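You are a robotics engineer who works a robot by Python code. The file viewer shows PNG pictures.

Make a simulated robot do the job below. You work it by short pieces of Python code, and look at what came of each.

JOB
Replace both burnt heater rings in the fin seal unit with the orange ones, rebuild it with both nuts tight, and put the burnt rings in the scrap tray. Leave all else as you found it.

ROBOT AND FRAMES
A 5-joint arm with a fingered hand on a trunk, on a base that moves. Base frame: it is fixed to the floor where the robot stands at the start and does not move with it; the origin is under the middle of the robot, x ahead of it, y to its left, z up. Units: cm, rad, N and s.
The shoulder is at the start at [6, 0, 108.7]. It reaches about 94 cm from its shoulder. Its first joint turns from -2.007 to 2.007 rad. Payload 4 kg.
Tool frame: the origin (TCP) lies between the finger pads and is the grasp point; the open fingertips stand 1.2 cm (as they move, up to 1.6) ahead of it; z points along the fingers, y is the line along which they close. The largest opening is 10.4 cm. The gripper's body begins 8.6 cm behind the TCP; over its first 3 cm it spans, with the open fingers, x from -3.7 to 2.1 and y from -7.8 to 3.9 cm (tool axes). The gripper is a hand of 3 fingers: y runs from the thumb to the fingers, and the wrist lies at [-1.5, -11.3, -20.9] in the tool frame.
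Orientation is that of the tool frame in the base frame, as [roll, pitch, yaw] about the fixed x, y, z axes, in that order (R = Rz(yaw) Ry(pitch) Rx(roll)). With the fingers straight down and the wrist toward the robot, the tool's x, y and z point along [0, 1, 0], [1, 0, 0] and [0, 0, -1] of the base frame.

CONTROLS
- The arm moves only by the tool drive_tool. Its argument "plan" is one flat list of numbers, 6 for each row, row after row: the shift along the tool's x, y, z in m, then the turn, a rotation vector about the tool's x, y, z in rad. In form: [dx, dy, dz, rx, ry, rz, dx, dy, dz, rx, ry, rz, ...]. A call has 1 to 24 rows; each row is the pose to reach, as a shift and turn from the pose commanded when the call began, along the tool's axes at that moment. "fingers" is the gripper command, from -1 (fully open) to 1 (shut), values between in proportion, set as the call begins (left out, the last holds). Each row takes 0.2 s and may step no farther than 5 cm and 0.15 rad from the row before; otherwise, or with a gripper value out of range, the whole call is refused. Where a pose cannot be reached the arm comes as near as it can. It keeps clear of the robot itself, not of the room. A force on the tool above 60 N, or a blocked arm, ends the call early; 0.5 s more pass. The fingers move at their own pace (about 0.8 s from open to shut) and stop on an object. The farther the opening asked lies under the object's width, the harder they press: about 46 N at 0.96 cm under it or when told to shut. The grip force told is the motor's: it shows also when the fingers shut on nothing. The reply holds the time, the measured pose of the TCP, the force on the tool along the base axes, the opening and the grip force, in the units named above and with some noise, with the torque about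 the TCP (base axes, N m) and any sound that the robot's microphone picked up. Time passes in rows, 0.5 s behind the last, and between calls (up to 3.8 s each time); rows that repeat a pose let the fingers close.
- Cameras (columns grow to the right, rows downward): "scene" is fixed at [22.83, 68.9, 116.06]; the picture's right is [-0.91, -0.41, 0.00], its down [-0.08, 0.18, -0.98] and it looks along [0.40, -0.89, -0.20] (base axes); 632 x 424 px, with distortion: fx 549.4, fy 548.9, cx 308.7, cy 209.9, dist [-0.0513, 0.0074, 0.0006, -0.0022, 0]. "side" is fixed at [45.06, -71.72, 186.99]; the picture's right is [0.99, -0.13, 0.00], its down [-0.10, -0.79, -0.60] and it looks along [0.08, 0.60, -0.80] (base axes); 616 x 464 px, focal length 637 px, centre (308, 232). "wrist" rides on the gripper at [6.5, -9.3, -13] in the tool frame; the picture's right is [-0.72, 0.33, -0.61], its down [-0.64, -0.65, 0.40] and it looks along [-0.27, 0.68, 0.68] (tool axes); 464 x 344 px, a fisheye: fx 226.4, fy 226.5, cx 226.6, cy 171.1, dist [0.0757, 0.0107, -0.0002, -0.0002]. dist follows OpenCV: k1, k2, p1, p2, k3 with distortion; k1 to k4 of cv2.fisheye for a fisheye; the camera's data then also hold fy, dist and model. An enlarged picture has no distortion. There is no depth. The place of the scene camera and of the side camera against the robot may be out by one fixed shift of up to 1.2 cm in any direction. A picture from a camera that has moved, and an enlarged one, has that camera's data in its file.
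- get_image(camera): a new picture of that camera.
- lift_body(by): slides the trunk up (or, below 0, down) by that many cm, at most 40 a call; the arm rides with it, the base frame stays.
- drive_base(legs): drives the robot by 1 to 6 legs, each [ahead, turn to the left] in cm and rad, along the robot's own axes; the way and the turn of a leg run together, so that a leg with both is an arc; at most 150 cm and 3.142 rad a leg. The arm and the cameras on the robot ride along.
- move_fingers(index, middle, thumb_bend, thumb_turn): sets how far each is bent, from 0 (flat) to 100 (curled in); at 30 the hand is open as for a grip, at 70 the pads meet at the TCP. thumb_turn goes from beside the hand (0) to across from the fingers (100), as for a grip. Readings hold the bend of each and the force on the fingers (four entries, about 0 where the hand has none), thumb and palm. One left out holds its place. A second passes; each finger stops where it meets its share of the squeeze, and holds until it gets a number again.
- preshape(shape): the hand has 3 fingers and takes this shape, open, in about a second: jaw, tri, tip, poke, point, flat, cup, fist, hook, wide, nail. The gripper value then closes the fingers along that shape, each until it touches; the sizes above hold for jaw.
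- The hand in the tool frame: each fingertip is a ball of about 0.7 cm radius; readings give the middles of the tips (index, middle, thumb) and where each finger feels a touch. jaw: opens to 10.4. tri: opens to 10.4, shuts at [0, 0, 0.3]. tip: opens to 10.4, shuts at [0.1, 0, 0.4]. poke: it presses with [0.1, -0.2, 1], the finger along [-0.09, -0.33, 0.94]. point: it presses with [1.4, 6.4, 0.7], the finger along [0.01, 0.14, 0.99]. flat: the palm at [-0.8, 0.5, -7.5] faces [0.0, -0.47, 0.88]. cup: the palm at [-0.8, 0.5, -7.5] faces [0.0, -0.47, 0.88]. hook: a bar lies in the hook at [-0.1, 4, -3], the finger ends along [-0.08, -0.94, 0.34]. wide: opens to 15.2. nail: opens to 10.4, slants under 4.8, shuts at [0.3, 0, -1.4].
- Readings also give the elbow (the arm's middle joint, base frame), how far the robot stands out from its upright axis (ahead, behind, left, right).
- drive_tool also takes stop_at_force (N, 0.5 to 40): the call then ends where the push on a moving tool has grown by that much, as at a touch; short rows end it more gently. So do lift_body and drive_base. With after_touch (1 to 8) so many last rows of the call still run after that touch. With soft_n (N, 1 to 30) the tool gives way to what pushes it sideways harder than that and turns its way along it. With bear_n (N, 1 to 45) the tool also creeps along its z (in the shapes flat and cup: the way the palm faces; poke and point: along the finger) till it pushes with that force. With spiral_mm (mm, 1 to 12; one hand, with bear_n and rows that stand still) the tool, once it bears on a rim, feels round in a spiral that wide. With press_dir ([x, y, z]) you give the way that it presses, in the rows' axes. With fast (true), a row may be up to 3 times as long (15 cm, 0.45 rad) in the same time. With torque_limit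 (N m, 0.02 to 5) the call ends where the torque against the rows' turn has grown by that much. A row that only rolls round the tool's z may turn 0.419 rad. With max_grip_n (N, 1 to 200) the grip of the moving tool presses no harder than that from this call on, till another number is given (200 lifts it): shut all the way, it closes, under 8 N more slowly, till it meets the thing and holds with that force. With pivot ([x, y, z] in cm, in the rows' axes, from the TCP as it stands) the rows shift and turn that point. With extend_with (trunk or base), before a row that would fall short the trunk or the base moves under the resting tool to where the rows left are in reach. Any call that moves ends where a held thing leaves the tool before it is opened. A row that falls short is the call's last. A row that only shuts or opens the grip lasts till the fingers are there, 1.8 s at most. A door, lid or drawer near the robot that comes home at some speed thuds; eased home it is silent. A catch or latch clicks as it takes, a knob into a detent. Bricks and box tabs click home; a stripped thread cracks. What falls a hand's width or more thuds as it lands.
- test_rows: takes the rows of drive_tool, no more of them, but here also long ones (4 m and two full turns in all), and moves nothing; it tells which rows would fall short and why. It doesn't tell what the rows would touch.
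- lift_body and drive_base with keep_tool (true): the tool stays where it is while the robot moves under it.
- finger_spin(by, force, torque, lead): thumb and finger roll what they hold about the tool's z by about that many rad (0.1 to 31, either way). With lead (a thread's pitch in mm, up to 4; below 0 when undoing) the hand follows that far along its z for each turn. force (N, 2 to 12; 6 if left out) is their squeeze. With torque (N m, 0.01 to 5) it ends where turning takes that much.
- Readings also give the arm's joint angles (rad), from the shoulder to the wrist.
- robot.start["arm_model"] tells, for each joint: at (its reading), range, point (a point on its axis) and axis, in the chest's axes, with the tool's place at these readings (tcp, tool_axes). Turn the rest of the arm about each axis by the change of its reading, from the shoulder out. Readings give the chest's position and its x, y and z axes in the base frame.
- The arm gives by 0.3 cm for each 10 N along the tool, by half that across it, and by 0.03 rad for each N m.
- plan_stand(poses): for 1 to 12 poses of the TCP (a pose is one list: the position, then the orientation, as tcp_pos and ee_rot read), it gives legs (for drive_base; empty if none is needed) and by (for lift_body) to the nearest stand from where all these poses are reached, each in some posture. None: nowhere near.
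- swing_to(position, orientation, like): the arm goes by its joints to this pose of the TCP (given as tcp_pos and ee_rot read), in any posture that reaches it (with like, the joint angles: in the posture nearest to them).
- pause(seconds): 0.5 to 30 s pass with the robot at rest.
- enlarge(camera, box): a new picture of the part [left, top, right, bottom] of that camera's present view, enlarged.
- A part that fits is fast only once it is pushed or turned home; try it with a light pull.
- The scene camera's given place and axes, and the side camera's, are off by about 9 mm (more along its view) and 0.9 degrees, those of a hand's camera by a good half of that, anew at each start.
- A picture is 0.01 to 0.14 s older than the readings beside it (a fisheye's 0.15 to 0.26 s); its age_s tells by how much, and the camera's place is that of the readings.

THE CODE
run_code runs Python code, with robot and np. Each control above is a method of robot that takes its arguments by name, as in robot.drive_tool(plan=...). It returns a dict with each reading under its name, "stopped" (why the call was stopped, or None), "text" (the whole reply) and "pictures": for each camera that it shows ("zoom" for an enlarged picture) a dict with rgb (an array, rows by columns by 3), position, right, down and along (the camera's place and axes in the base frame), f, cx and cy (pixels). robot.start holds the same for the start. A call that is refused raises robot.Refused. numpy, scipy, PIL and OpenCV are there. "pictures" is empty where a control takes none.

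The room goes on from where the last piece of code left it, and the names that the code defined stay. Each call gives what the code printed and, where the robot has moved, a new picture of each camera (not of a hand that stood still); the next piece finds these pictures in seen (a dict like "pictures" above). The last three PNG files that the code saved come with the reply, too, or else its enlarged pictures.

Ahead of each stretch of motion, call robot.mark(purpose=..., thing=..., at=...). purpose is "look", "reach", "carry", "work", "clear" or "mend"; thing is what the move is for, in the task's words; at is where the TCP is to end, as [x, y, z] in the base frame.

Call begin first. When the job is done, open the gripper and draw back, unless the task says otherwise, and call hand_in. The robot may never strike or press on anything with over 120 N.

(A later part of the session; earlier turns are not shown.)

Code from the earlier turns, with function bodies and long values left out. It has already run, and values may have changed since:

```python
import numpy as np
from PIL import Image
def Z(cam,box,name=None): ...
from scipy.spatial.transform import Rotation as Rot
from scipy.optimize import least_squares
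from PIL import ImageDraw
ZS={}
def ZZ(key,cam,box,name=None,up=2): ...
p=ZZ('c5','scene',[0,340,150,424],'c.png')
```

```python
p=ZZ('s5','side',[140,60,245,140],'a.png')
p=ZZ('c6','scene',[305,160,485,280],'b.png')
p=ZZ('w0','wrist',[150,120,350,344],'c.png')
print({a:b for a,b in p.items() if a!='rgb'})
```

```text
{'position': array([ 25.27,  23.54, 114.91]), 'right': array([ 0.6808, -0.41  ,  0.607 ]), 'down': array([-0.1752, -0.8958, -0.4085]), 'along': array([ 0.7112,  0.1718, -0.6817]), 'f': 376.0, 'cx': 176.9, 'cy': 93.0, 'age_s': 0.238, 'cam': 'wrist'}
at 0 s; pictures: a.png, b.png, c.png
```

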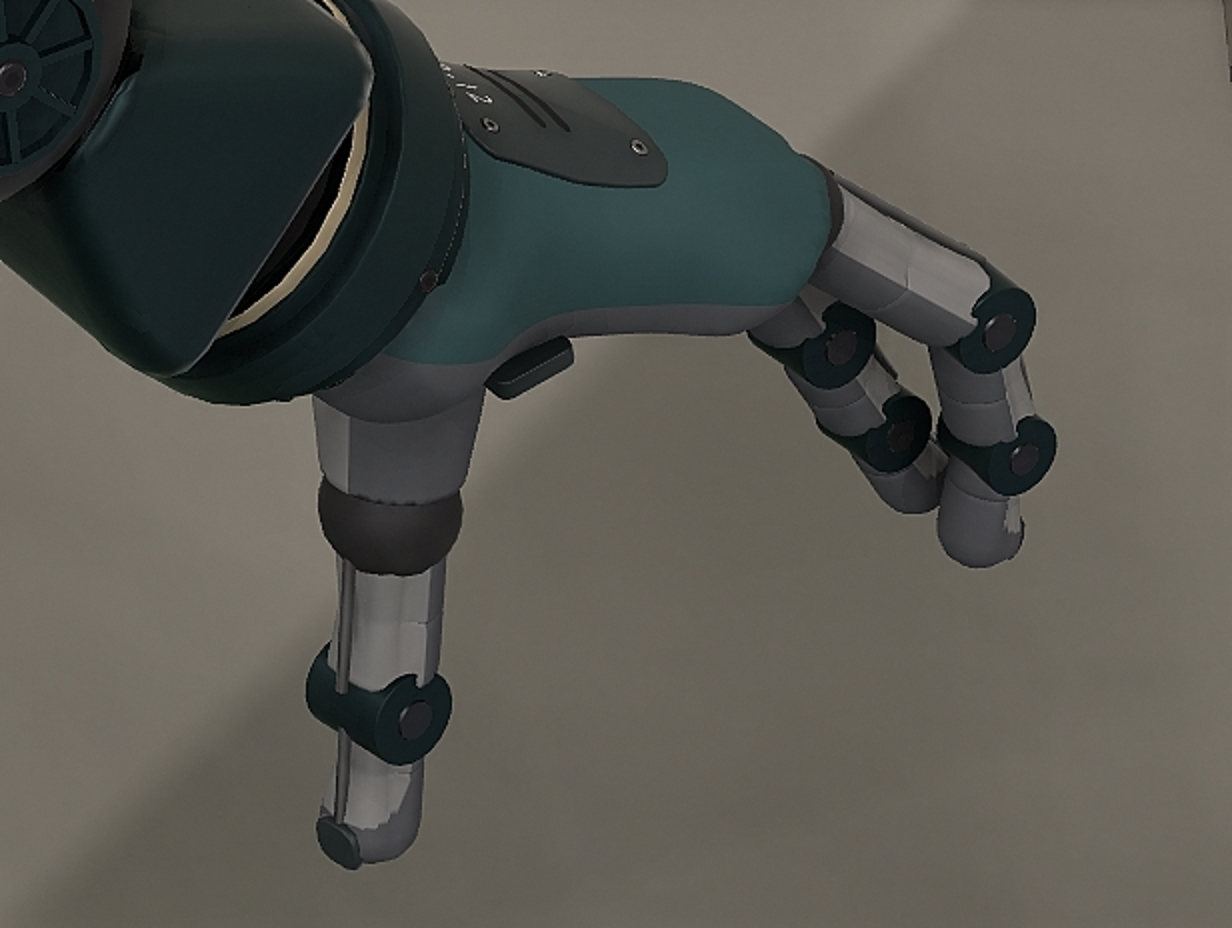

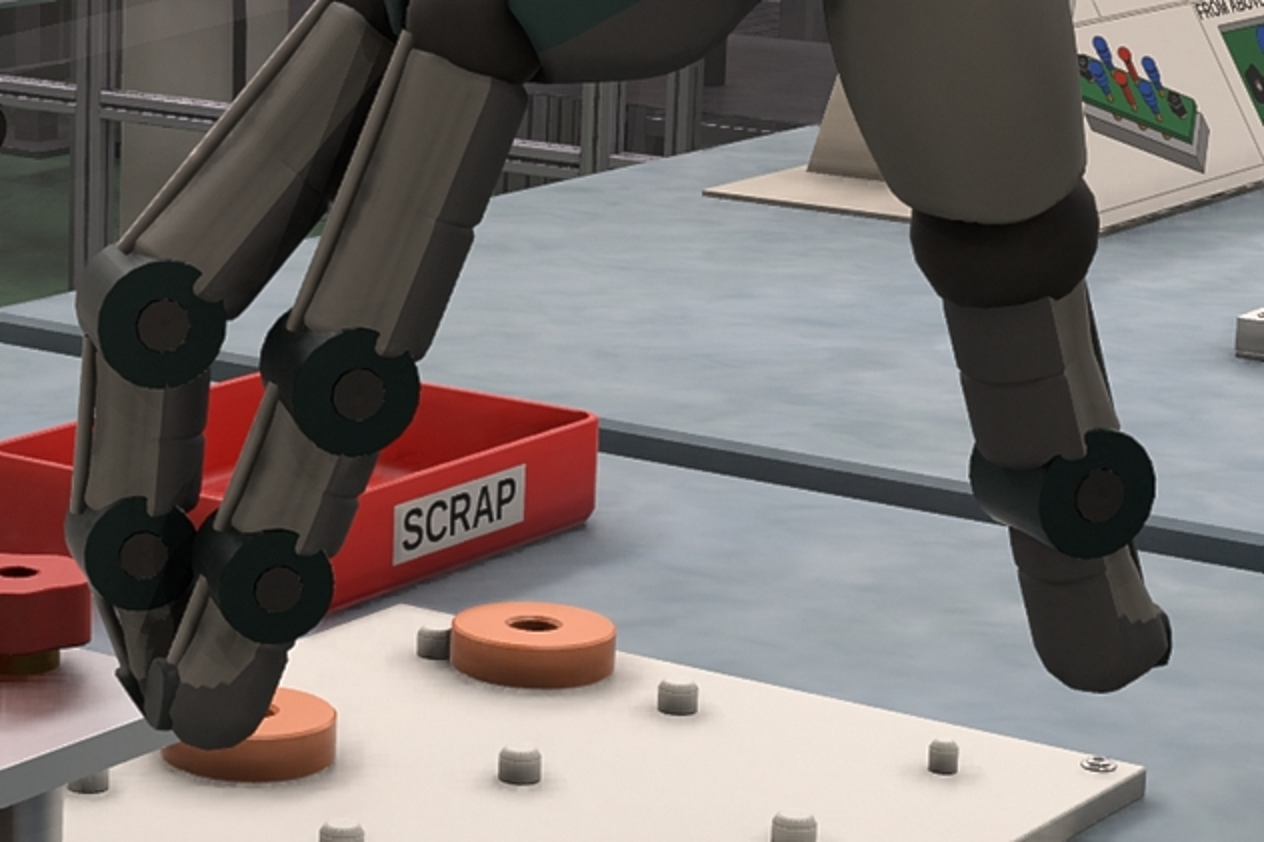

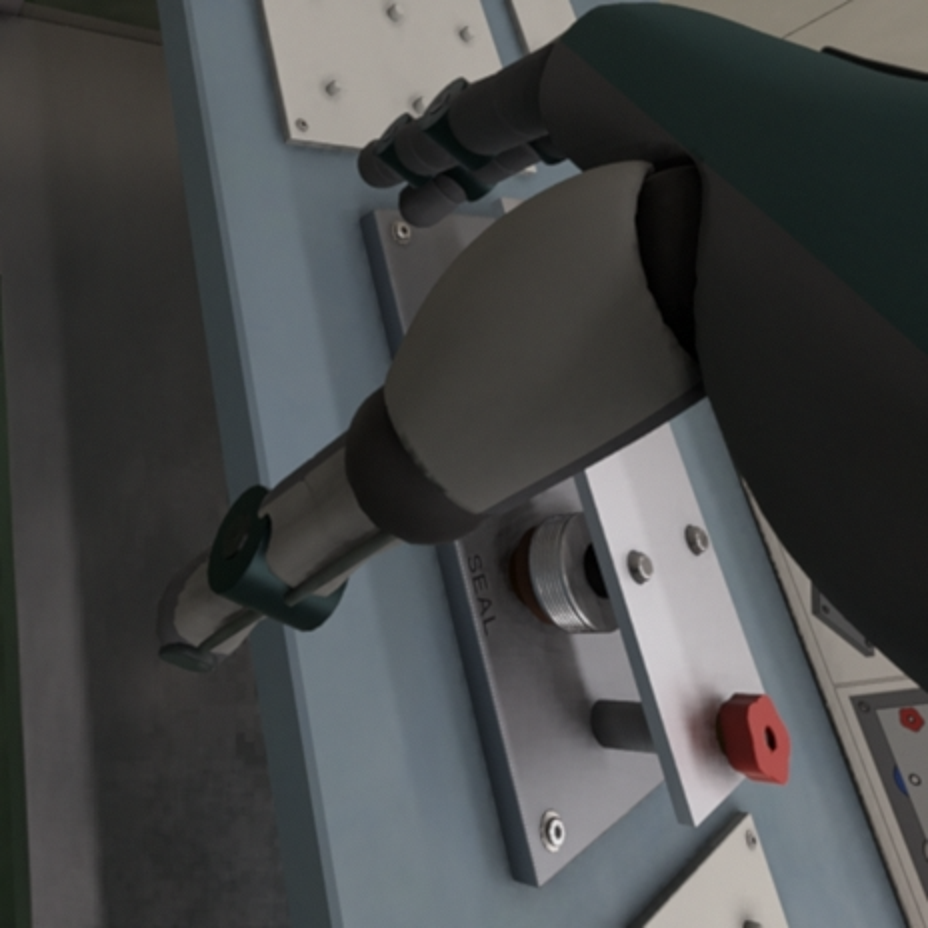

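```python
OBS=[]
def add(key,**pts):
    for n,uv in pts.items(): OBS.append((key,n,np.array(uv,float)))
add('s1',nutL=(705,169),DN=(531,467),DF=(797,489),SN=(472,808),SF=(751,833),pLN=(511,165),pLF=(916,198),bLN=(456,351),bLF=(968,393),Ls=(282,151),L00=(424,58),L01=(757,82),L02=(1092,110))
add('s2',SN=(472,89),SF=(751,114),nutR=(564,357),pRN=(326,472),pRF=(784,516),bRN=(263,683),bRF=(843,740))
add('c1',nutL=(573,247),DF=(884,170),DN=(1130,253),pLF=(286,346),pLN=(673,508),bLF=(223,746))
add('c2',nutR=(651,113),SF=(237,257),SN=(478,324),DN=(48,472),pRF=(533,156),bRN=(976,594))
add('c3',bLF=(225,200),bLN=(725,464))
add('c4',bRN=(218,622),RcNp=(675,678),RcNm=(1207,376),RcFm=(345,186),Rs=(1152,368),R20=(602,530),R21=(275,443),R10=(799,433),R11=(481,357),R00=(972,348),R01=(664,278),O2=(498,209))
add('s3',RcNp=(285,49),RcFp=(1090,129),RcNm=(123,799),RcFm=(1027,903),Rs=(162,766),Rs2=(1056,148),R20=(393,159),R21=(667,187),R22=(945,215),R10=(345,403),R11=(630,433),R12=(919,463),R00=(293,667),R01=(590,698),R02=(891,732),O1=(876,350),O2=(785,745))
add('s4',LcNp=(148,238),LcFp=(765,283),LcNm=(57,662),LcFm=(728,718),L20=(236,293),L21=(445,309),L22=(656,325),L10=(209,432),L11=(424,449),L12=(641,466),L00=(179,581),L01=(402,597),L02=(625,616))
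add('c5',LcFm=(469,222),L02=(317,351),L01=(607,561),L00=(953,811),bLF=(1066,117))
add('w0',SN=(645,566),SF=(701,539),nutR=(771,738),bRN=(557,831),bLN=(403,231),pRN=(696,826),Ls=(302,124),Rs2=(751,839),RcFp=(748,813))
groups={'nut':['nutL','nutR'],'shaft':['DN','DF','SN','SF'],'plate':['pLN','pLF','pRN','pRF'],'scr':['bLN','bLF','bRN','bRF'],
 'peg':['L00','L01','L02','L10','L11','L12','L20','L21','L22','R00','R01','R02','R10','R11','R12','R20','R21','R22'],
 'board':['RcNp','RcFp','RcNm','RcFm','LcNp','LcFp','LcNm','LcFm'],'bs':['Ls','Rs','Rs2'],'ring':['O1','O2']}
def RofE(e): return Rot.from_euler('xyz',e).as_matrix()
st=robot.start
R0=RofE(st['ee_rot']); P0=np.array(st['tcp_pos'])
tips=[P0+R0@np.array(t) for t in st['fingertips']]
KNOWN=[('s5',tips[1],(980,527),0.12),('s5',tips[0],(912,473),0.12),('s5',tips[2],(378,820),0.12),('c6',tips[0],(222,695),0.12),('c6',tips[2],(1098,628),0.12)]
CAL={c:np.zeros(6) for c in ['scene','side','wrist']}
def campose(p,cal=None):
    cal=CAL if cal is None else cal
    c=cal[p['cam']]
    Rm=np.array([p['right'],p['down'],p['along']]).T
    u,s,vt=np.linalg.svd(Rm); Rm=u@vt
    return np.array(p['position'])+Rm@c[:3], Rm@Rot.from_rotvec(c[3:]).as_matrix()
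def proj(p,X,cal=None,up=2):
    o,Rm=campose(p,cal); q=(np.atleast_2d(X)-o)@Rm
    uv=np.stack([p['f']*q[:,0]/q[:,2]+p['cx'],p['f']*q[:,1]/q[:,2]+p['cy']],1)*up
    return uv[0] if np.ndim(X)==1 else uv
def ray(p,uv,cal=None,up=2):
    o,Rm=campose(p,cal); d=Rm@np.array([(uv[0]/up-p['cx'])/p['f'],(uv[1]/up-p['cy'])/p['f'],1]); return o,d/np.linalg.norm(d)
def onz(p,uv,z,up=2):
    o,d=ray(p,uv,up=up); return o+d*(z-o[2])/d[2]
def tri(lst):
    A=np.zeros((3,3));b=np.zeros(3)
    for k,uv in lst:
        o,d=ray(ZS[k],uv); M=np.eye(3)-np.outer(d,d); A+=M;b+=M@o
    X=np.linalg.solve(A,b)
    return X,[np.round(proj(ZS[k],X)-uv,1) for k,uv in lst]
PT={}
def BA(verbose=True):
    global CAL,PT,GZ
    names=sorted({n for _,n,_ in OBS}); gl=list(groups)
    g={n:k for k in groups for n in groups[k]}
    x0=[CAL[c] for c in CAL]+[np.full(len(gl),90.)]
    for n in names:
        k,_,uv=[o for o in OBS if o[1]==n][0]
        x0.append(PT[n][:2] if n in PT else onz(ZS[k],uv,90)[:2])
    x0=np.concatenate(x0)
    def un(x):
        cal={c:x[6*i:6*i+6] for i,c in enumerate(CAL)}
        gz=dict(zip(gl,x[18:18+len(gl)])); o=18+len(gl)
        return cal,gz,{n:np.r_[x[o+2*i:o+2*i+2],gz[g[n]]] for i,n in enumerate(names)}
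    def res(x):
        cal,gz,P=un(x); r=[]
        cp={k:campose(ZS[k],cal) for k in {o[0] for o in OBS}|{o[0] for o in KNOWN}}
        def pr(k,X):
            o,Rm=cp[k];q=(X-o)@Rm;p=ZS[k]
            return np.array([p['f']*q[0]/q[2]+p['cx'],p['f']*q[1]/q[2]+p['cy']])*2,q[2]
        for k,n,uv in OBS:
            r+=list((pr(k,P[n])[0]-uv)/(2.0 if ZS[k]['cam']=='wrist' else 1.5))
        for k,X,uv,s in KNOWN:
            a,d=pr(k,X); r+=list((a-uv)*d/(2*ZS[k]['f'])/s)
        for c in cal:
            s=0.55 if c=='wrist' else 1
            r+=list(cal[c][:3]/(0.8*s))+list(cal[c][3:]/(0.011*s))
        return np.array(r)
    s=least_squares(res,x0,loss='soft_l1',f_scale=2)
    CAL,GZ,PT=un(s.x)
    if verbose:
        r=res(s.x); print('rms',np.sqrt(np.mean(r**2)))
        for i,(k,n,uv) in enumerate(OBS):
            if np.abs(r[2*i:2*i+2]).max()>1.8: print(k,n,r[2*i:2*i+2].round(1))
        print('known',r[2*len(OBS):2*len(OBS)+2*len(KNOWN)].round(1))
        for c in CAL: print(c,CAL[c].round(4))
        print({k:round(v,2) for k,v in GZ.items()})
BA()
np.set_printoptions(suppress=True,linewidth=160)
for n in PT: print(n,PT[n].round(2))
```

```text
rms 0.4063448829964945
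known [-0.2 -0.5 -0.2  0.4 -0.3  0.1 -0.2 -0.7 -0.7  0.7]
scene [-1.4552  0.6095  0.4668 -0.0057 -0.0054 -0.0114]
side [ 0.1666 -0.0179  0.1348  0.0048  0.0022  0.0127]
wrist [ 0.014  -0.2998 -0.1517  0.0038  0.0014 -0.0027]
{'nut': np.float64(94.9), 'shaft': np.float64(93.49), 'plate': np.float64(92.98), 'scr': np.float64(86.95), 'peg': np.float64(86.51), 'board': np.float64(85.71), 'bs': np.float64(85.96), 'ring': np.float64(86.96)}
DF [62.34 16.53 93.49]
DN [57.25 17.9  93.49]
L00 [57.56 37.45 86.51]
L01 [64.78 35.51 86.51]
L02 [72.01 33.55 86.51]
L10 [59.53 44.69 86.51]
L11 [66.73 42.71 86.51]
L12 [73.95 40.75 86.51]
L20 [61.48 51.91 86.51]
L21 [68.69 49.93 86.51]
L22 [75.91 47.96 86.51]
LcFm [74.58 29.12 85.71]
LcFp [80.48 50.6  85.71]
LcNm [53.09 34.97 85.71]
LcNp [58.88 56.42 85.71]
Ls [54.11 35.52 85.96]
O1 [ 57.12 -15.83  86.96]
O2 [ 53.1  -26.4   86.96]
R00 [ 41.33 -22.34  86.51]
R01 [ 48.55 -24.25  86.51]
R02 [ 55.77 -26.23  86.51]
R10 [ 43.3  -15.11  86.51]
R11 [ 50.51 -17.04  86.51]
R12 [ 57.72 -19.    86.51]
R20 [45.27 -7.89 86.51]
R21 [52.47 -9.83 86.51]
R22 [ 59.68 -11.78  86.51]
RcFm [ 58.35 -30.76  85.71]
RcFp [64.18 -9.2  85.71]
RcNm [ 36.83 -24.91  85.71]
RcNp [42.62 -3.36 85.71]
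Rs [ 37.88 -24.27  85.96]
Rs2 [63.11 -9.8  85.96]
SF [60.    7.85 93.49]
SN [54.89  9.24 93.49]
bLF [67.59 24.95 86.95]
bLN [56.98 27.81 86.95]
bRF [60.26 -2.09 86.95]
bRN [49.66  0.78 86.95]
nutL [61.71 24.24 94.9 ]
nutR [55.54  1.46 94.9 ]
pLF [66.19 24.77 92.98]
pLN [58.11 26.94 92.98]
pRF [59.14 -1.25 92.98]
pRN [51.08  0.96 92.98]
at 0 s; pictures: none, as the robot has not moved
```

```python
C=(PT['nutL']+PT['nutR'])/2; U=PT['nutL']-PT['nutR']; U/=np.linalg.norm(U); N=np.array([U[1],-U[0],0])
print(C,U,N,np.degrees(np.arctan2(N[1],N[0])))
def nu(X): d=np.array(X)-C; return np.array([d@N,d@U,X[2]]).round(2)
def W(n,u,z): X=C+n*N+u*U; X[2]=z; return X
for n in ['DN','DF','SN','SF','pLN','pLF','pRN','pRF','nutL','nutR','O1','O2','L00','L11','R00','R11','R20','R22']: print(n,nu(PT[n]))
print('origin',nu([0,0,0]),'shoulder',nu([6,0,0]))
# heights along known verticals
def zat(k,uv,XY):
    o,d=ray(ZS[k],uv); t=((np.array(XY[:2])-o[:2])@d[:2])/(d[:2]@d[:2]); return (o+t*d)
print('plate bottom',zat('c1',(673,567),PT['pLN']), zat('c1',(287,400),PT['pLF']))
print('board bottom',zat('c4',(674,712),PT['RcNp']))
side=dict(st['pictures']['side']); side['cam']='side'; ZS['side0']=side
for uv in [(286,15),(533,30),(178,463),(232,240),(596,463)]: print('table',uv,nu(onz(side,uv,85.1,up=1)))
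for uv in [(904,192),(1181,211),(885,562),(1181,583)]: print('rack base',nu(onz(ZS['s4'],uv,85.71)))
for z in [87.2,87.7]:
  print(z,[nu(onz(ZS['s4'],uv,z)) for uv in [(922,187),(1172,205),(1171,222),(920,203),(907,485),(1172,503),(1172,521),(906,502)]])
print('rail foot',nu(onz(ZS['s4'],(905,530),85.71)),nu(onz(ZS['s4'],(1171,549),85.71)))
print('wall foot',[nu(onz(side,uv,0,up=1)) for uv in [(0,163),(240,187)]])
p=ZZ('t1','side',[0,140,240,464],'a.png')
p=ZZ('t2','side',[350,365,470,464],'b.png')
p=ZZ('t3','scene',[330,230,632,424],'c.png')
```

```text
[58.62354945 12.84996374 94.90164166] [0.26149531 0.96520475 0.        ] [ 0.96520475 -0.26149531  0.        ] -15.158807042553732
DN [-2.65  4.52 93.49]
DF [ 2.63  4.52 93.49]
SN [-2.66 -4.46 93.49]
SF [ 2.64 -4.46 93.49]
pLN [-4.18 13.47 92.98]
pLF [ 4.18 13.48 92.98]
pRN [ -4.17 -13.45  92.98]
pRF [  4.18 -13.48  92.98]
nutL [ 0.   11.81 94.9 ]
nutR [  0.   -11.81  94.9 ]
O1 [  6.05 -28.07  86.96]
O2 [  4.93 -39.32  86.96]
L00 [-7.45 23.46 86.51]
L11 [ 0.02 30.94 86.51]
R00 [ -7.49 -38.49  86.51]
R11 [ -0.01 -30.97  86.51]
R20 [ -7.47 -23.51  86.51]
R22 [  7.46 -23.5   86.51]
origin [-53.22 -27.73   0.  ] shoulder [-47.43 -26.16   0.  ]
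plate bottom [58.13270616 26.96097092 92.20730639] [66.20600125 24.78908208 92.19348882]
board bottom [42.59221676 -3.36674412 85.05201139]
table (286, 15) [-15.72  63.88  85.1 ]
table (533, 30) [49.8  64.62 85.1 ]
table (178, 463) [-15.59 -56.2   85.1 ]
table (232, 240) [-15.59 -12.25  85.1 ]
table (596, 463) [ 49.56 -48.32  85.1 ]
rack base [16.   47.91 85.71]
rack base [26.05 47.96 85.71]
rack base [16.02 27.96 85.71]
rack base [25.96 28.07 85.71]
87.2 [array([16.53, 46.31, 87.2 ]), array([25.48, 46.31, 87.2 ]), array([25.45, 45.34, 87.2 ]), array([16.49, 45.39, 87.2 ]), array([16.52, 30.21, 87.2 ]), array([25.43, 30.33, 87.2 ]), array([25.43, 29.43, 87.2 ]), array([16.52, 29.35, 87.2 ])]
87.7 [array([16.5 , 45.65, 87.7 ]), array([25.4 , 45.65, 87.7 ]), array([25.36, 44.68, 87.7 ]), array([16.45, 44.73, 87.7 ]), array([16.49, 29.63, 87.7 ]), array([25.35, 29.75, 87.7 ]), array([25.35, 28.86, 87.7 ]), array([16.48, 28.78, 87.7 ])]
rail foot [16.64 29.64 85.71] [25.63 29.73 85.71]
wall foot [array([-136.57,   75.54,    0.  ]), array([-38.17,  74.22,   0.  ])]
at 0 s; pictures: a.png, b.png, c.png
```

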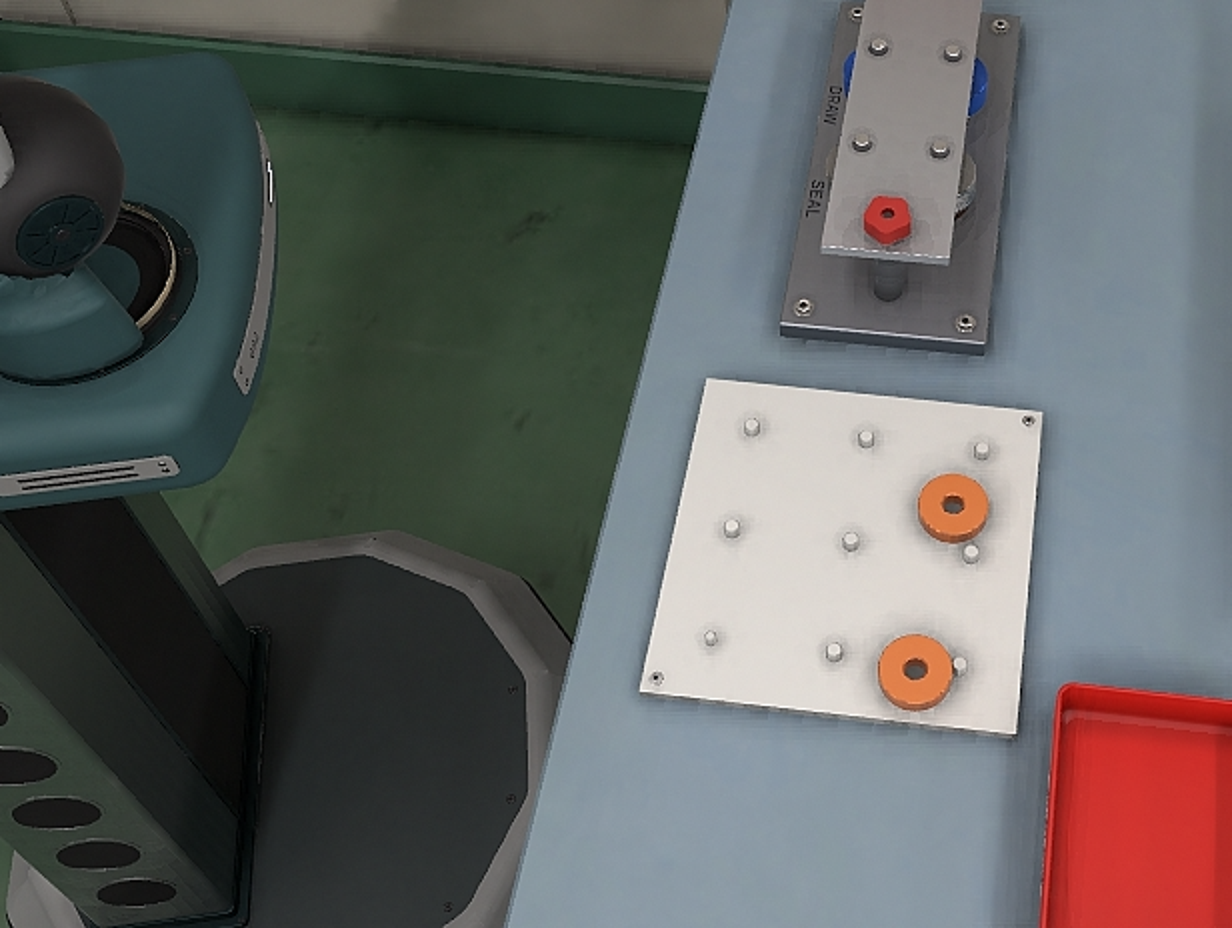

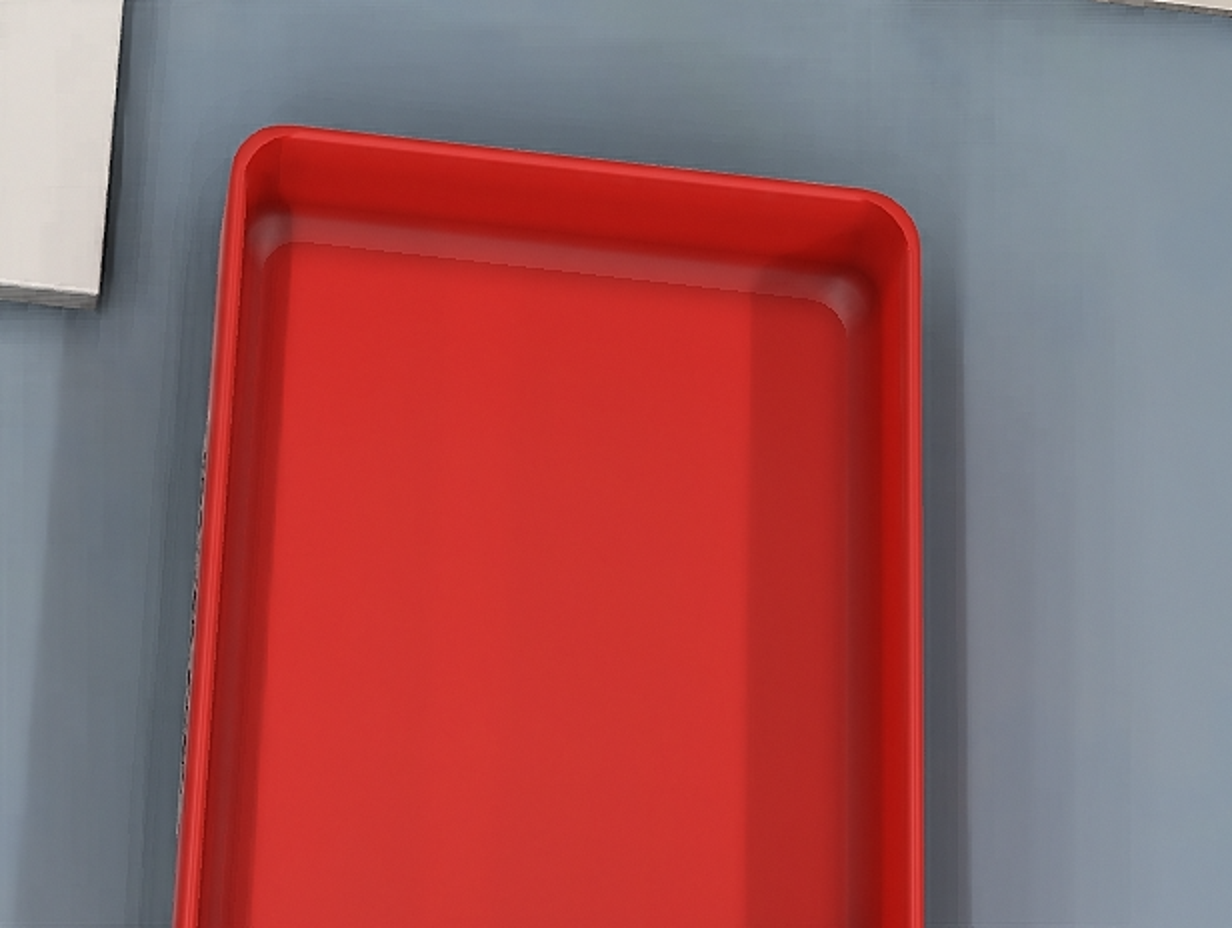

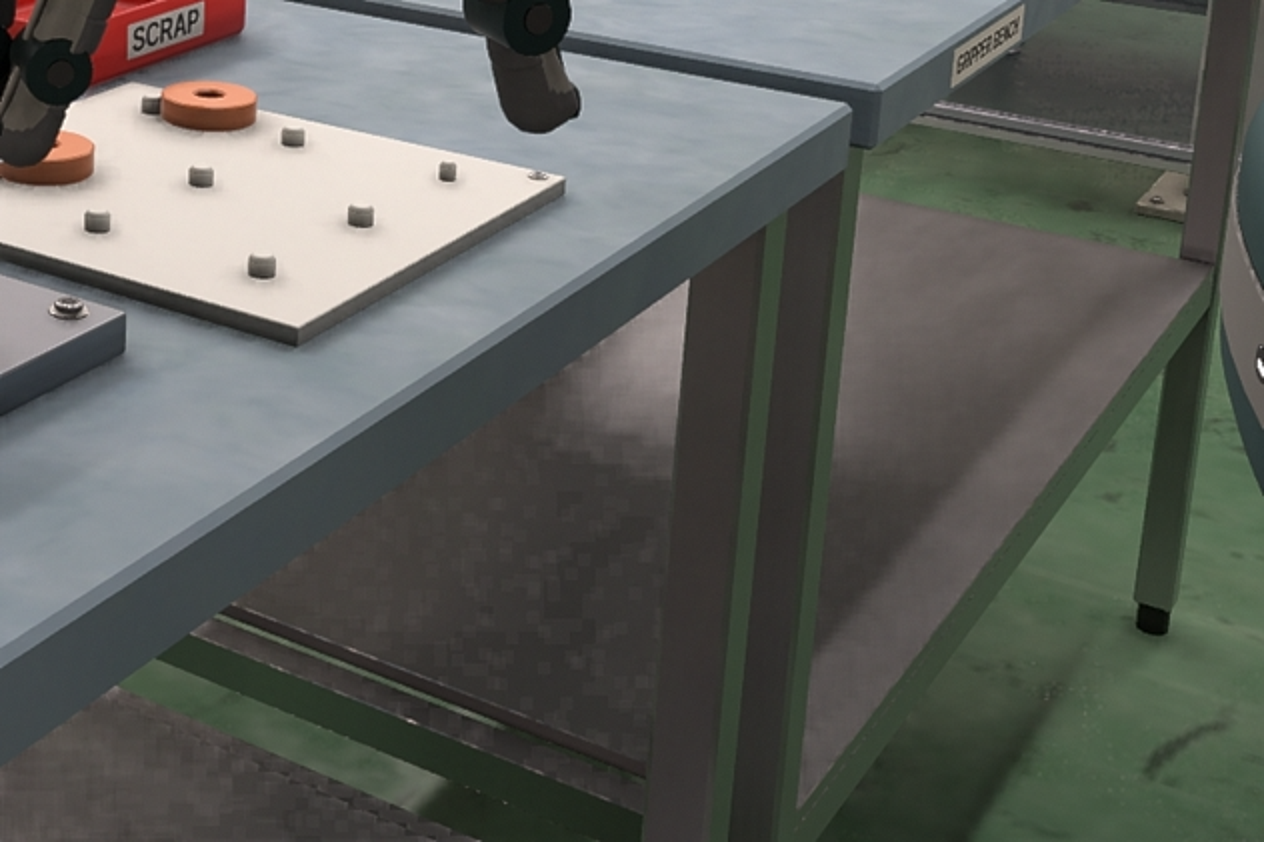

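```python
r=robot.get_image(camera='side'); print(r.keys()); print(r['text'])
AM=st['arm_model']
JI=[0,1,3,5,6]
def FK(q):
    # q: 7 joints -> tcp, R in chest axes
    p=np.array(AM['tcp']); Rm=np.array(AM['tool_axes']).T
    for i in reversed(JI):
        a=np.array(AM['axis'][i]); a/=np.linalg.norm(a); o=np.array(AM['point'][i])
        Rj=Rot.from_rotvec(a*(q[i]-AM['at'][i])).as_matrix()
        p=o+Rj@(p-o); Rm=Rj@Rm
    return p,Rm
print(FK(st['joint angles']), R0)
def width(k,u1,u2,v,X):
    p=ZS[k]; o,d1=ray(p,(u1,v)); o,d2=ray(p,(u2,v)); 
    h1=d1[:2]/np.linalg.norm(d1[:2]); h2=d2[:2]/np.linalg.norm(d2[:2]); r_=np.array(X[:2])-o[:2]
    return (np.cross(h1,r_).round(2),np.cross(h2,r_).round(2))
print('wheel',width('c2',317,640,560,PT['SN']),'ring',width('c2',339,616,660,PT['SN']),'bush',width('c2',391,566,735,PT['SN']),'spacer',width('c2',404,554,460,PT['SN']),'shaft',width('c2',441,516,345,PT['SN']))
print('nutR',width('c2',559,738,160,PT['nutR']),'collar',width('c2',597,702,215,PT['nutR']),'post',width('c2',593,705,420,PT['nutR']))
def zfront(k,uv,X,rad):
    o,d=ray(ZS[k],uv); h=(o[:2]-X[:2]); h/=np.linalg.norm(h); return zat(k,uv,X[:2]+h*rad)[2].round(2)
for nm,v,rad in [('spacer bot',502,1.1),('wheel top',541,2.3),('wheel bot',656,2.3),('ring bot',722,2.0),('bush bot',775,1.25)]: print(nm,zfront('c2',(478,v),PT['SN'],rad))
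print('nut body top/bot',zfront('c2',(650,136),PT['nutR'],1.4),zfront('c2',(650,209),PT['nutR'],1.4),'collar bot',zfront('c2',(650,235),PT['nutR'],0.85))
print('O2 top/bot',zfront('c4',(498,240),PT['O2'],2),zfront('c4',(498,284),PT['O2'],2),width('c4',401,594,230,PT['O2']))
for uv in [(233,160),(270,126),(880,190),(920,240),(924,920),(175,920)]: print('tray',nu(onz(ZS['t2'],uv,89)))
Z('scene',[38,135,112,178],'a.png'); Z('side',[490,110,550,170],'b.png'); Z('side',[295,200,325,232],'c.png')
```

```text
dict_keys(['stopped', 'text', 'taken', 'pictures'])
taken
(array([36.44438325, 23.55279928, -6.7635774 ]), array([[-0.56883462,  0.82236033, -0.00645954],
       [ 0.82236187,  0.56894565,  0.00740659],
       [ 0.00978268, -0.00111737, -0.99999388]])) [[-0.57055496  0.82124389 -0.00505125]
 [ 0.82122046  0.57057701  0.00623175]
 [ 0.00799991 -0.00059263 -0.99996782]]
wheel (np.float64(-2.52), np.float64(2.56)) ring (np.float64(-2.18), np.float64(2.2)) bush (np.float64(-1.36), np.float64(1.41)) spacer (np.float64(-1.15), np.float64(1.2)) shaft (np.float64(-0.57), np.float64(0.6))
nutR (np.float64(-1.58), np.float64(1.49)) collar (np.float64(-0.92), np.float64(0.89)) post (np.float64(-0.96), np.float64(0.98))
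spacer bot 90.97
wheel top 90.79
wheel bot 88.93
ring bot 87.73
bush bot 86.53
nut body top/bot 94.89 93.61 collar bot 92.99
O2 top/bot 86.8 85.76 (np.float64(-2.22), np.float64(2.21))
tray [ 13.23 -40.82  89.  ]
tray [ 13.83 -40.11  89.  ]
tray [ 24.41 -40.03  89.  ]
tray [ 25.1  -40.87  89.  ]
tray [ 25.11 -52.52  89.  ]
tray [ 13.14 -53.97  89.  ]
at 0 s; pictures: a.png, b.png, c.png
```

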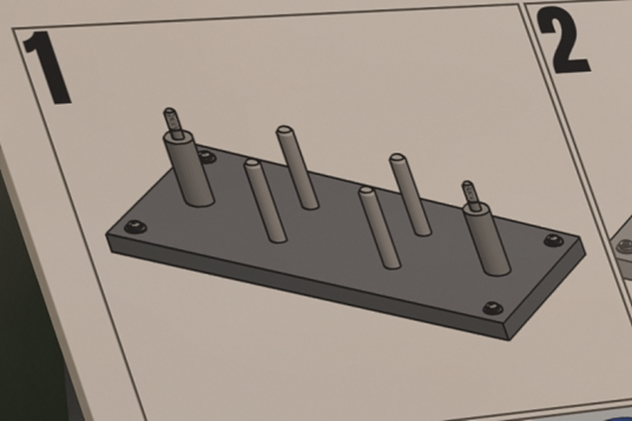

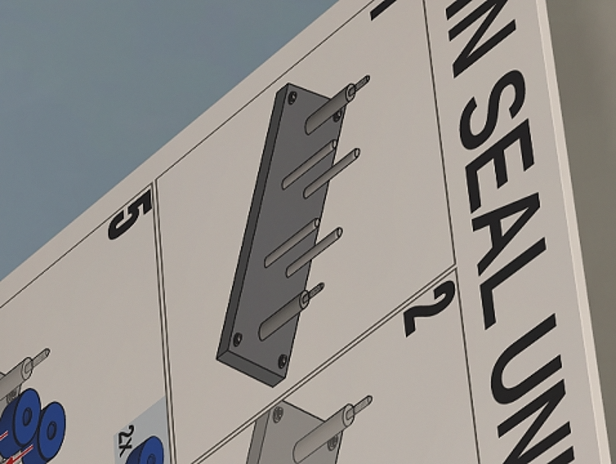

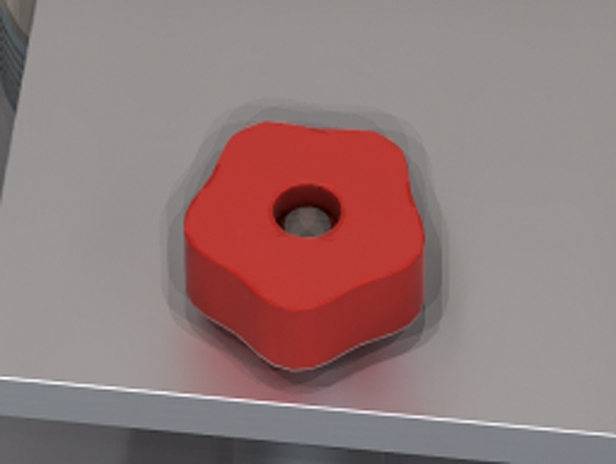

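```python
p=ZZ('w1','wrist',[0,200,200,344],'a.png')
for z in [15,20,25,30,35]:
    print(z,[onz(ZS['t1'],uv,z)[:2].round(0) for uv in [(215,573),(243,548),(385,531),(522,575),(572,640),(8,905),(30,860)]])
    print('   inner',[onz(ZS['t1'],uv,z)[:2].round(0) for uv in [(218,590),(250,570),(365,555),(470,593),(525,680),(527,800),(475,905)]])
print('chest',[onz(ZS['t1'],uv,97)[:2].round(0) for uv in [(215,55),(275,230),(225,450),(0,480)]])
for uv in [(850,105),(0,665),(878,90),(1080,-2)]: print('edge',nu(onz(ZS['t3'],uv,85.1)))
print('leg foot',nu(onz(ZS['t3'],(1152,632),0)))
for z in [20,25,30,35]: print(z,'shelf',nu(onz(ZS['t3'],(1210,268),z)),nu(onz(ZS['t3'],(800,808),z)))
print('peg',width('c4',574,631,555,PT['R20']),width('c4',955,990,365,PT['R00']))
```

```text
15 [array([-12.,  27.]), array([-10.,  30.]), array([ 5., 30.]), array([20., 23.]), array([24., 14.]), array([-29.,  -5.]), array([-27.,  -1.])]
   inner [array([-12.,  25.]), array([-9., 27.]), array([ 3., 27.]), array([14., 21.]), array([20., 11.]), array([19., -2.]), array([ 14., -11.])]
20 [array([-11.,  25.]), array([-8., 27.]), array([ 6., 27.]), array([20., 20.]), array([25., 12.]), array([-27.,  -7.]), array([-25.,  -3.])]
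   inner [array([-10.,  23.]), array([-7., 24.]), array([ 4., 24.]), array([15., 19.]), array([20.,  8.]), array([20., -4.]), array([ 15., -13.])]
25 [array([-9., 22.]), array([-6., 24.]), array([ 8., 24.]), array([21., 17.]), array([26.,  9.]), array([-25.,  -9.]), array([-23.,  -5.])]
   inner [array([-9., 20.]), array([-6., 22.]), array([ 6., 22.]), array([16., 16.]), array([21.,  6.]), array([21., -6.]), array([ 16., -15.])]
30 [array([-7., 19.]), array([-5., 21.]), array([ 9., 21.]), array([22., 14.]), array([26.,  7.]), array([-22., -11.]), array([-21.,  -7.])]
   inner [array([-7., 17.]), array([-4., 19.]), array([ 7., 19.]), array([17., 13.]), array([22.,  3.]), array([22., -8.]), array([ 17., -17.])]
35 [array([-6., 16.]), array([-3., 18.]), array([10., 18.]), array([23., 12.]), array([27.,  4.]), array([-20., -13.]), array([-19.,  -9.])]
   inner [array([-5., 14.]), array([-2., 16.]), array([ 8., 16.]), array([18., 10.]), array([23.,  1.]), array([ 22., -10.]), array([ 18., -18.])]
chest [array([12., 20.]), array([17.,  4.]), array([ 15., -12.]), array([  3., -12.])]
edge [-16.04 -64.12  85.1 ]
edge [-16.36   3.84  85.1 ]
edge [-16.22 -67.84  85.1 ]
edge [-18.9  -96.55  85.1 ]
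leg foot [ -12.49 -194.93    0.  ]
20 shelf [  -4.36 -255.82   20.  ] [  -4.71 -108.19   20.  ]
25 shelf [  -6.64 -240.03   25.  ] [  -6.97 -100.13   25.  ]
30 shelf [  -8.92 -224.24   30.  ] [ -9.23 -92.08  30.  ]
35 shelf [ -11.2  -208.44   35.  ] [-11.5  -84.03  35.  ]
peg (np.float64(-0.5), np.float64(0.56)) (np.float64(-0.34), np.float64(0.38))
at 0 s; pictures: a.png
```

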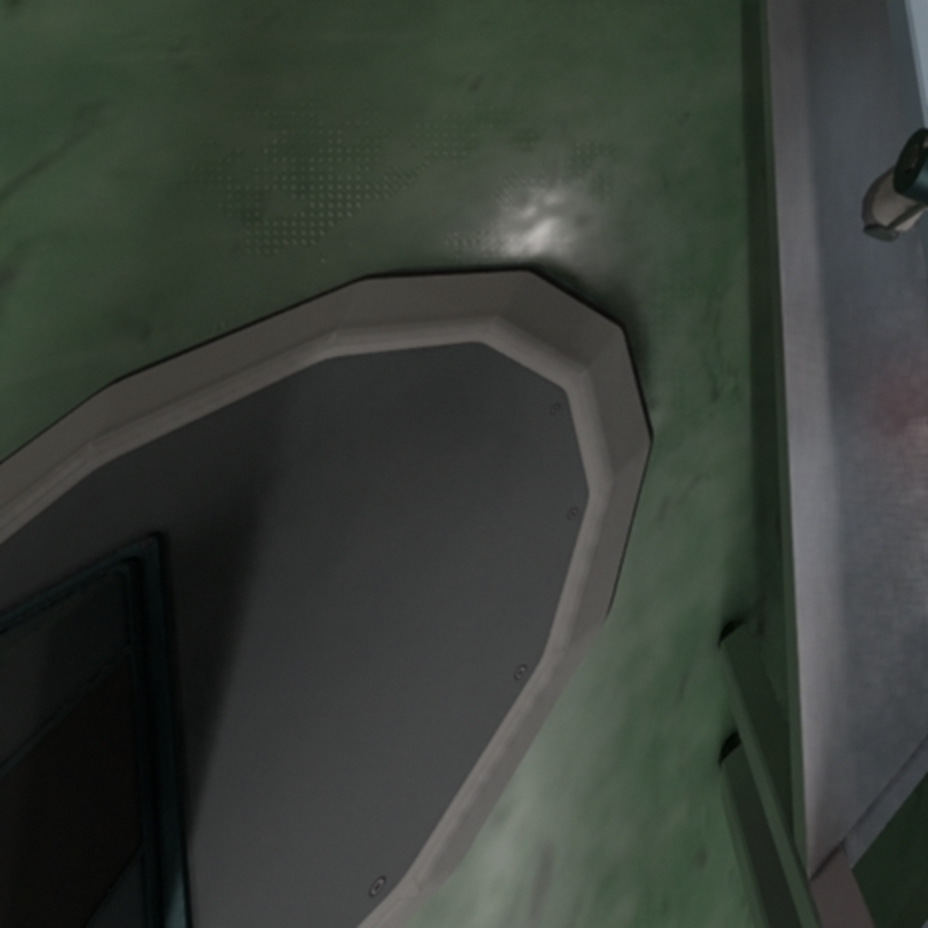

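```python
LAST=dict(st); LOG=[]
def upd(r,show=True):
    global LAST
    LAST=r; LOG.append({k:v for k,v in r.items() if k!='pictures'})
    if show: rep(r)
    return r
def rep(r):
    Rm=RofE(r['ee_rot']); p=np.array(r['tcp_pos'])
    yaw=np.degrees(np.arctan2(Rm[:,1]@U,Rm[:,1]@N))
    print('t',r['t'],'stop',r['stopped'],'| tcp',p,'nu',nu(p),'zaxis(n,u)',np.round([Rm[:,2]@N,Rm[:,2]@U],4),'yaw %.2f'%yaw,'F',r['force'],'T',r['wrist_torque'],'w',r['gripper_width'],'g',r['grasp_force'])
    print('    tips',r['fingertips'],'ff',r['finger forces'],'q',r['joint angles'])
    ex={k:v for k,v in r.items() if k not in st and k!='pictures'}
    if ex: print('    extra',ex)
def shoulder(r=None):
    r=LAST if r is None else r
    return np.array(r['chest position'])+np.array(r['chest axes']).T@np.array([6,0,0])
def Rvert(X,S=None):
    S=shoulder() if S is None else S
    d=np.array(X[:2])-S[:2]; a=np.arctan2(d[1],d[0])-np.arcsin(1.5/np.linalg.norm(d))
    return np.array([[-np.sin(a),np.cos(a),0],[np.cos(a),np.sin(a),0],[0,0,-1]]).T
def G(w): return float(np.clip(1-2*w/10.4,-1,1))
def cur(): return np.array(LAST['tcp_pos'],float),RofE(LAST['ee_rot'])
def smooth_path(pts,rad=2.0):
    pts=[np.array(p,float) for p in pts]; out=[pts[0]]
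    for i in range(1,len(pts)-1):
        a,b,c=pts[i-1],pts[i],pts[i+1]; la,lc=np.linalg.norm(b-a),np.linalg.norm(c-b)
        r_=rad[i-1] if np.ndim(rad) else rad
        ra,rc=min(r_,la*0.5),min(r_,lc*0.5)
        if ra<1e-6 or rc<1e-6: out.append(b); continue
        p0=b+(a-b)/la*ra; p1=b+(c-b)/lc*rc
        for t in np.linspace(0,1,12): out.append((1-t)**2*p0+2*t*(1-t)*b+t*t*p1)
    out.append(pts[-1]); return np.array(out)
def sample(path,vmax=4.0,acc=1.3,v0=0.8,v1=0.5):
    s=np.r_[0,np.cumsum(np.linalg.norm(np.diff(path,axis=0),axis=1))]; L=s[-1]
    ss=np.linspace(0,L,400); v=np.minimum(vmax,np.minimum(np.sqrt(v0**2+2*acc*ss),np.sqrt(v1**2+2*acc*(L-ss))))
    t=np.r_[0,np.cumsum(np.diff(ss)/((v[1:]+v[:-1])/2))]; n=max(1,int(np.ceil(t[-1])))
    si=np.interp(np.linspace(0,t[-1],n+1)[1:],t,ss)
    return np.stack([np.interp(si,s,path[:,k]) for k in range(3)],1)
def rows_for(P,orient='vert',Rfun=None):
    p0,R0_=cur(); rows=[]; Rfun=Rfun or Rvert
    E=Rot.from_matrix(Rfun(p0).T@R0_).as_rotvec()
    for i,X in enumerate(P):
        if orient=='vert': Rt=Rfun(X)@Rot.from_rotvec(E*(1-(i+1)/len(P))).as_matrix()
        elif orient=='keep': Rt=Rfun(X)@Rot.from_rotvec(E).as_matrix()
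        else: Rt=R0_
        rows.append(np.r_[R0_.T@(X-p0)/100,Rot.from_matrix(R0_.T@Rt).as_rotvec()])
    return rows
def move(way,rad=2.0,vmax=4.0,acc=1.3,v0=0.8,v1=0.5,orient='vert',hold=0,pre=0,test=False,Rfun=None,show=True,**kw):
    p0,_=cur(); P=sample(smooth_path([p0]+list(way),rad),vmax,acc,v0,v1)
    rows=rows_for(P,orient,Rfun); rows=[np.zeros(6)]*pre+rows+[rows[-1]]*hold
    plan=[float(x) for r_ in rows for x in r_]
    if test: 
        print(len(rows),robot.test_rows(plan=plan)['text']); return
    return upd(robot.drive_tool(plan=plan,**kw),show)
def mark(p,t,at): robot.mark(purpose=p,thing=t,at=[float(round(x,1)) for x in at])
tgt=np.r_[PT['nutL'][:2],97.6]
move([tgt+[0,0,3],tgt],test=True)
mark('reach','left nut',tgt)
r=upd(robot.preshape(shape='tip'))
print(r['text'])
```

```text
10 every row is in reach
fingertips at the last pose, as now bent (base frame): [[66.9, 26.8, 97.3], [67.6, 25.3, 97.2], [56.2, 21.9, 97.4]]
t 0.9 stop None | tcp [ 36.44  23.69 101.95] nu [-24.25   4.66 101.95] zaxis(n,u) [-0.0065  0.0047] yaw 49.95 F [0.5, -0.3, 0.5] T [0.01, -0.02, -0.01] w 10.3 g 0.0
    tips [[0.13, 5.84, 0.27], [-0.85, -0.27, -4.2], [-0.04, -5.92, 0.29]] ff [0.1, 0.0, 0.1, 0.0, 0.1, 0.0] q [-0.618, -0.183, 0.0, 2.45, 0.0, 0.229, 0.016]
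t: 0.9
tcp_pos: [36.44, 23.69, 101.95]
ee_rot: [-3.141, -0.008, 2.178]
force: [0.5, -0.3, 0.5]
wrist_torque: [0.01, -0.02, -0.01]
gripper_width: 10.3
grasp_force: 0.0
shape: tip
bend: [31.0, 90.0, 30.0, 97.0]
finger forces: [0.1, 0.0, 0.1, 0.0, 0.1, 0.0]
fingertips: [[0.13, 5.84, 0.27], [-0.85, -0.27, -4.2], [-0.04, -5.92, 0.29]]
joint angles: [-0.618, -0.183, 0.0, 2.45, 0.0, 0.229, 0.016]
elbow: [3.9, -1.25, 143.12]
trunk travel left (down, up): [-60.0, 39.0]
robot x, y, heading: [-0.27, -0.3, 0.0]
stands out: [42.3, 28.6, 32.6, 32.6]
chest position: [-0.01, 0.02, 108.77]
chest axes: [[1.0, 0.0, 0.0], [0.0, 1.0, -0.0001], [0.0, 0.0001, 1.0]]
at 1 s; pictures: scene, wrist, side
```

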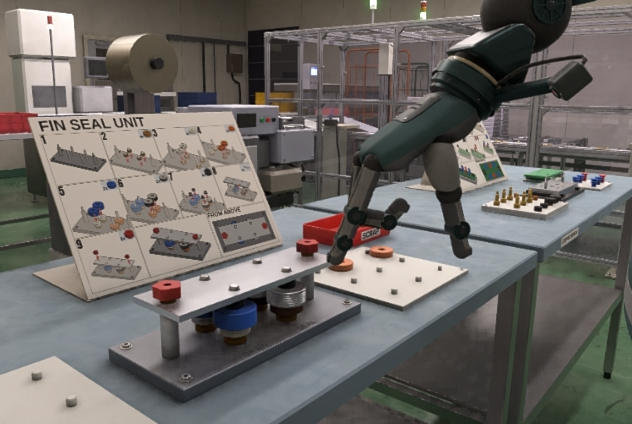

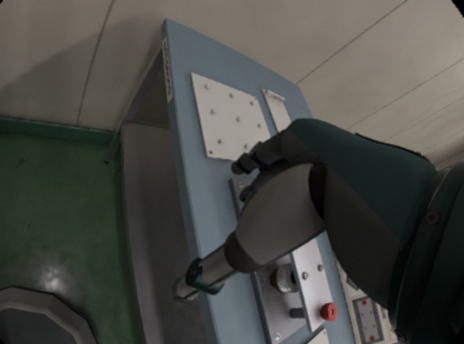

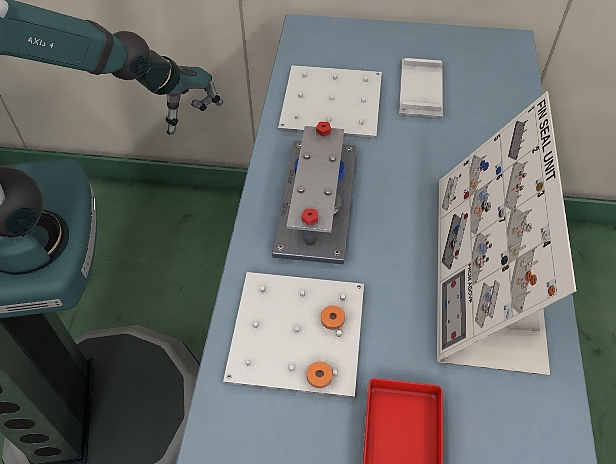

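```python
def box_at(cam,X,hw,hh=None):
    p=dict(st['pictures'][cam]); p['cam']=cam
    o,Rm=campose(p); q=(np.array(X)-o)@Rm; x,y=q[0]/q[2],q[1]/q[2]
    if cam=='scene':
        r2=x*x+y*y; k=1-0.0513*r2+0.0074*r2*r2; x,y=x*k,y*k
    u,v=p['f']*x+p['cx'],p['f']*y+p['cy']; H,Wd=p['rgb'].shape[:2]
    hh=hh or hw*H/Wd
    u=np.clip(u,hw,Wd-hw); v=np.clip(v,hh,H-hh)
    return [int(round(u-hw)),int(round(v-hh)),int(round(u+hw)),int(round(v+hh))]
def tipsW(r=None):
    r=LAST if r is None else r
    return [np.array(r['tcp_pos'])+RofE(r['ee_rot'])@np.array(t) for t in r['fingertips']]
def circ(X,rad,n=72): return np.array([np.array(X)+[rad*np.cos(a),rad*np.sin(a),0] for a in np.linspace(0,2*np.pi,n)])
def look(key,cam,X,name,hw=52,tips=True,circs=(),pts=()):
    p=ZZ(key,cam,box_at(cam,X,hw)); im=Image.fromarray(p['rgb']); im=im.resize((im.width*2,im.height*2),Image.BICUBIC); d=ImageDraw.Draw(im)
    if tips:
        for T in tipsW():
            o,Rm=campose(p); v=T-o; v/=np.linalg.norm(v); a=np.cross(v,[0,0,1]); a/=np.linalg.norm(a); b=np.cross(v,a)
            for uv in proj(p,np.array([T+0.7*(a*np.cos(t)+b*np.sin(t)) for t in np.linspace(0,2*np.pi,40)])): d.ellipse([uv[0]-1,uv[1]-1,uv[0]+1,uv[1]+1],fill=(0,255,0))
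            uv=proj(p,T); d.ellipse([uv[0]-2,uv[1]-2,uv[0]+2,uv[1]+2],fill=(0,255,0)); print(key,'tip',uv.round(0),end=' ')
        print()
    for X_,rad in circs:
        for uv in proj(p,circ(X_,rad)): d.ellipse([uv[0]-1,uv[1]-1,uv[0]+1,uv[1]+1],fill=(255,255,0))
    for X_ in pts:
        uv=proj(p,np.array(X_)); d.line([uv[0]-5,uv[1],uv[0]+5,uv[1]],fill=(0,255,255)); d.line([uv[0],uv[1]-5,uv[0],uv[1]+5],fill=(0,255,255))
    im.save(name); return p
r=move([tgt+[-1,0,2.5],tgt],rad=3,fingers=G(5.0))
look('h1s','side',tgt-[0,0,1],'a.png',pts=[PT['nutL']]); look('h1c','scene',tgt-[0,0,1],'b.png',hw=60,pts=[PT['nutL']])
p=ZZ('h1w','wrist',[90,110,290,310],'c.png')
```

```text
t 3.4 stop None | tcp [61.77 24.26 97.77] nu [ 0.05 11.84 97.77] zaxis(n,u) [-0.0023  0.002 ] yaw 37.17 F [-0.2, 0.6, 0.8] T [0.01, -0.04, -0.02] w 4.9 g 0.0
    tips [[-0.03, 3.23, 0.41], [-0.9, -0.28, -4.75], [0.0, -3.28, 0.25]] ff [0.0, 0.0, 0.0, 0.0, 0.1, 0.0] q [-0.384, 0.478, 0.0, 1.742, 0.0, 0.278, 0.002]
    extra {"joints allow a turn about the tool's z of": [0.0, 0.0]}
h1s tip [778. 368.] h1s tip [636. 238.] h1s tip [453. 492.] 
h1c tip [319. 342.] h1c tip [ 654. -152.] h1c tip [934. 343.]
at 3 s; pictures: scene, wrist, side, a.png, b.png, c.png
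```

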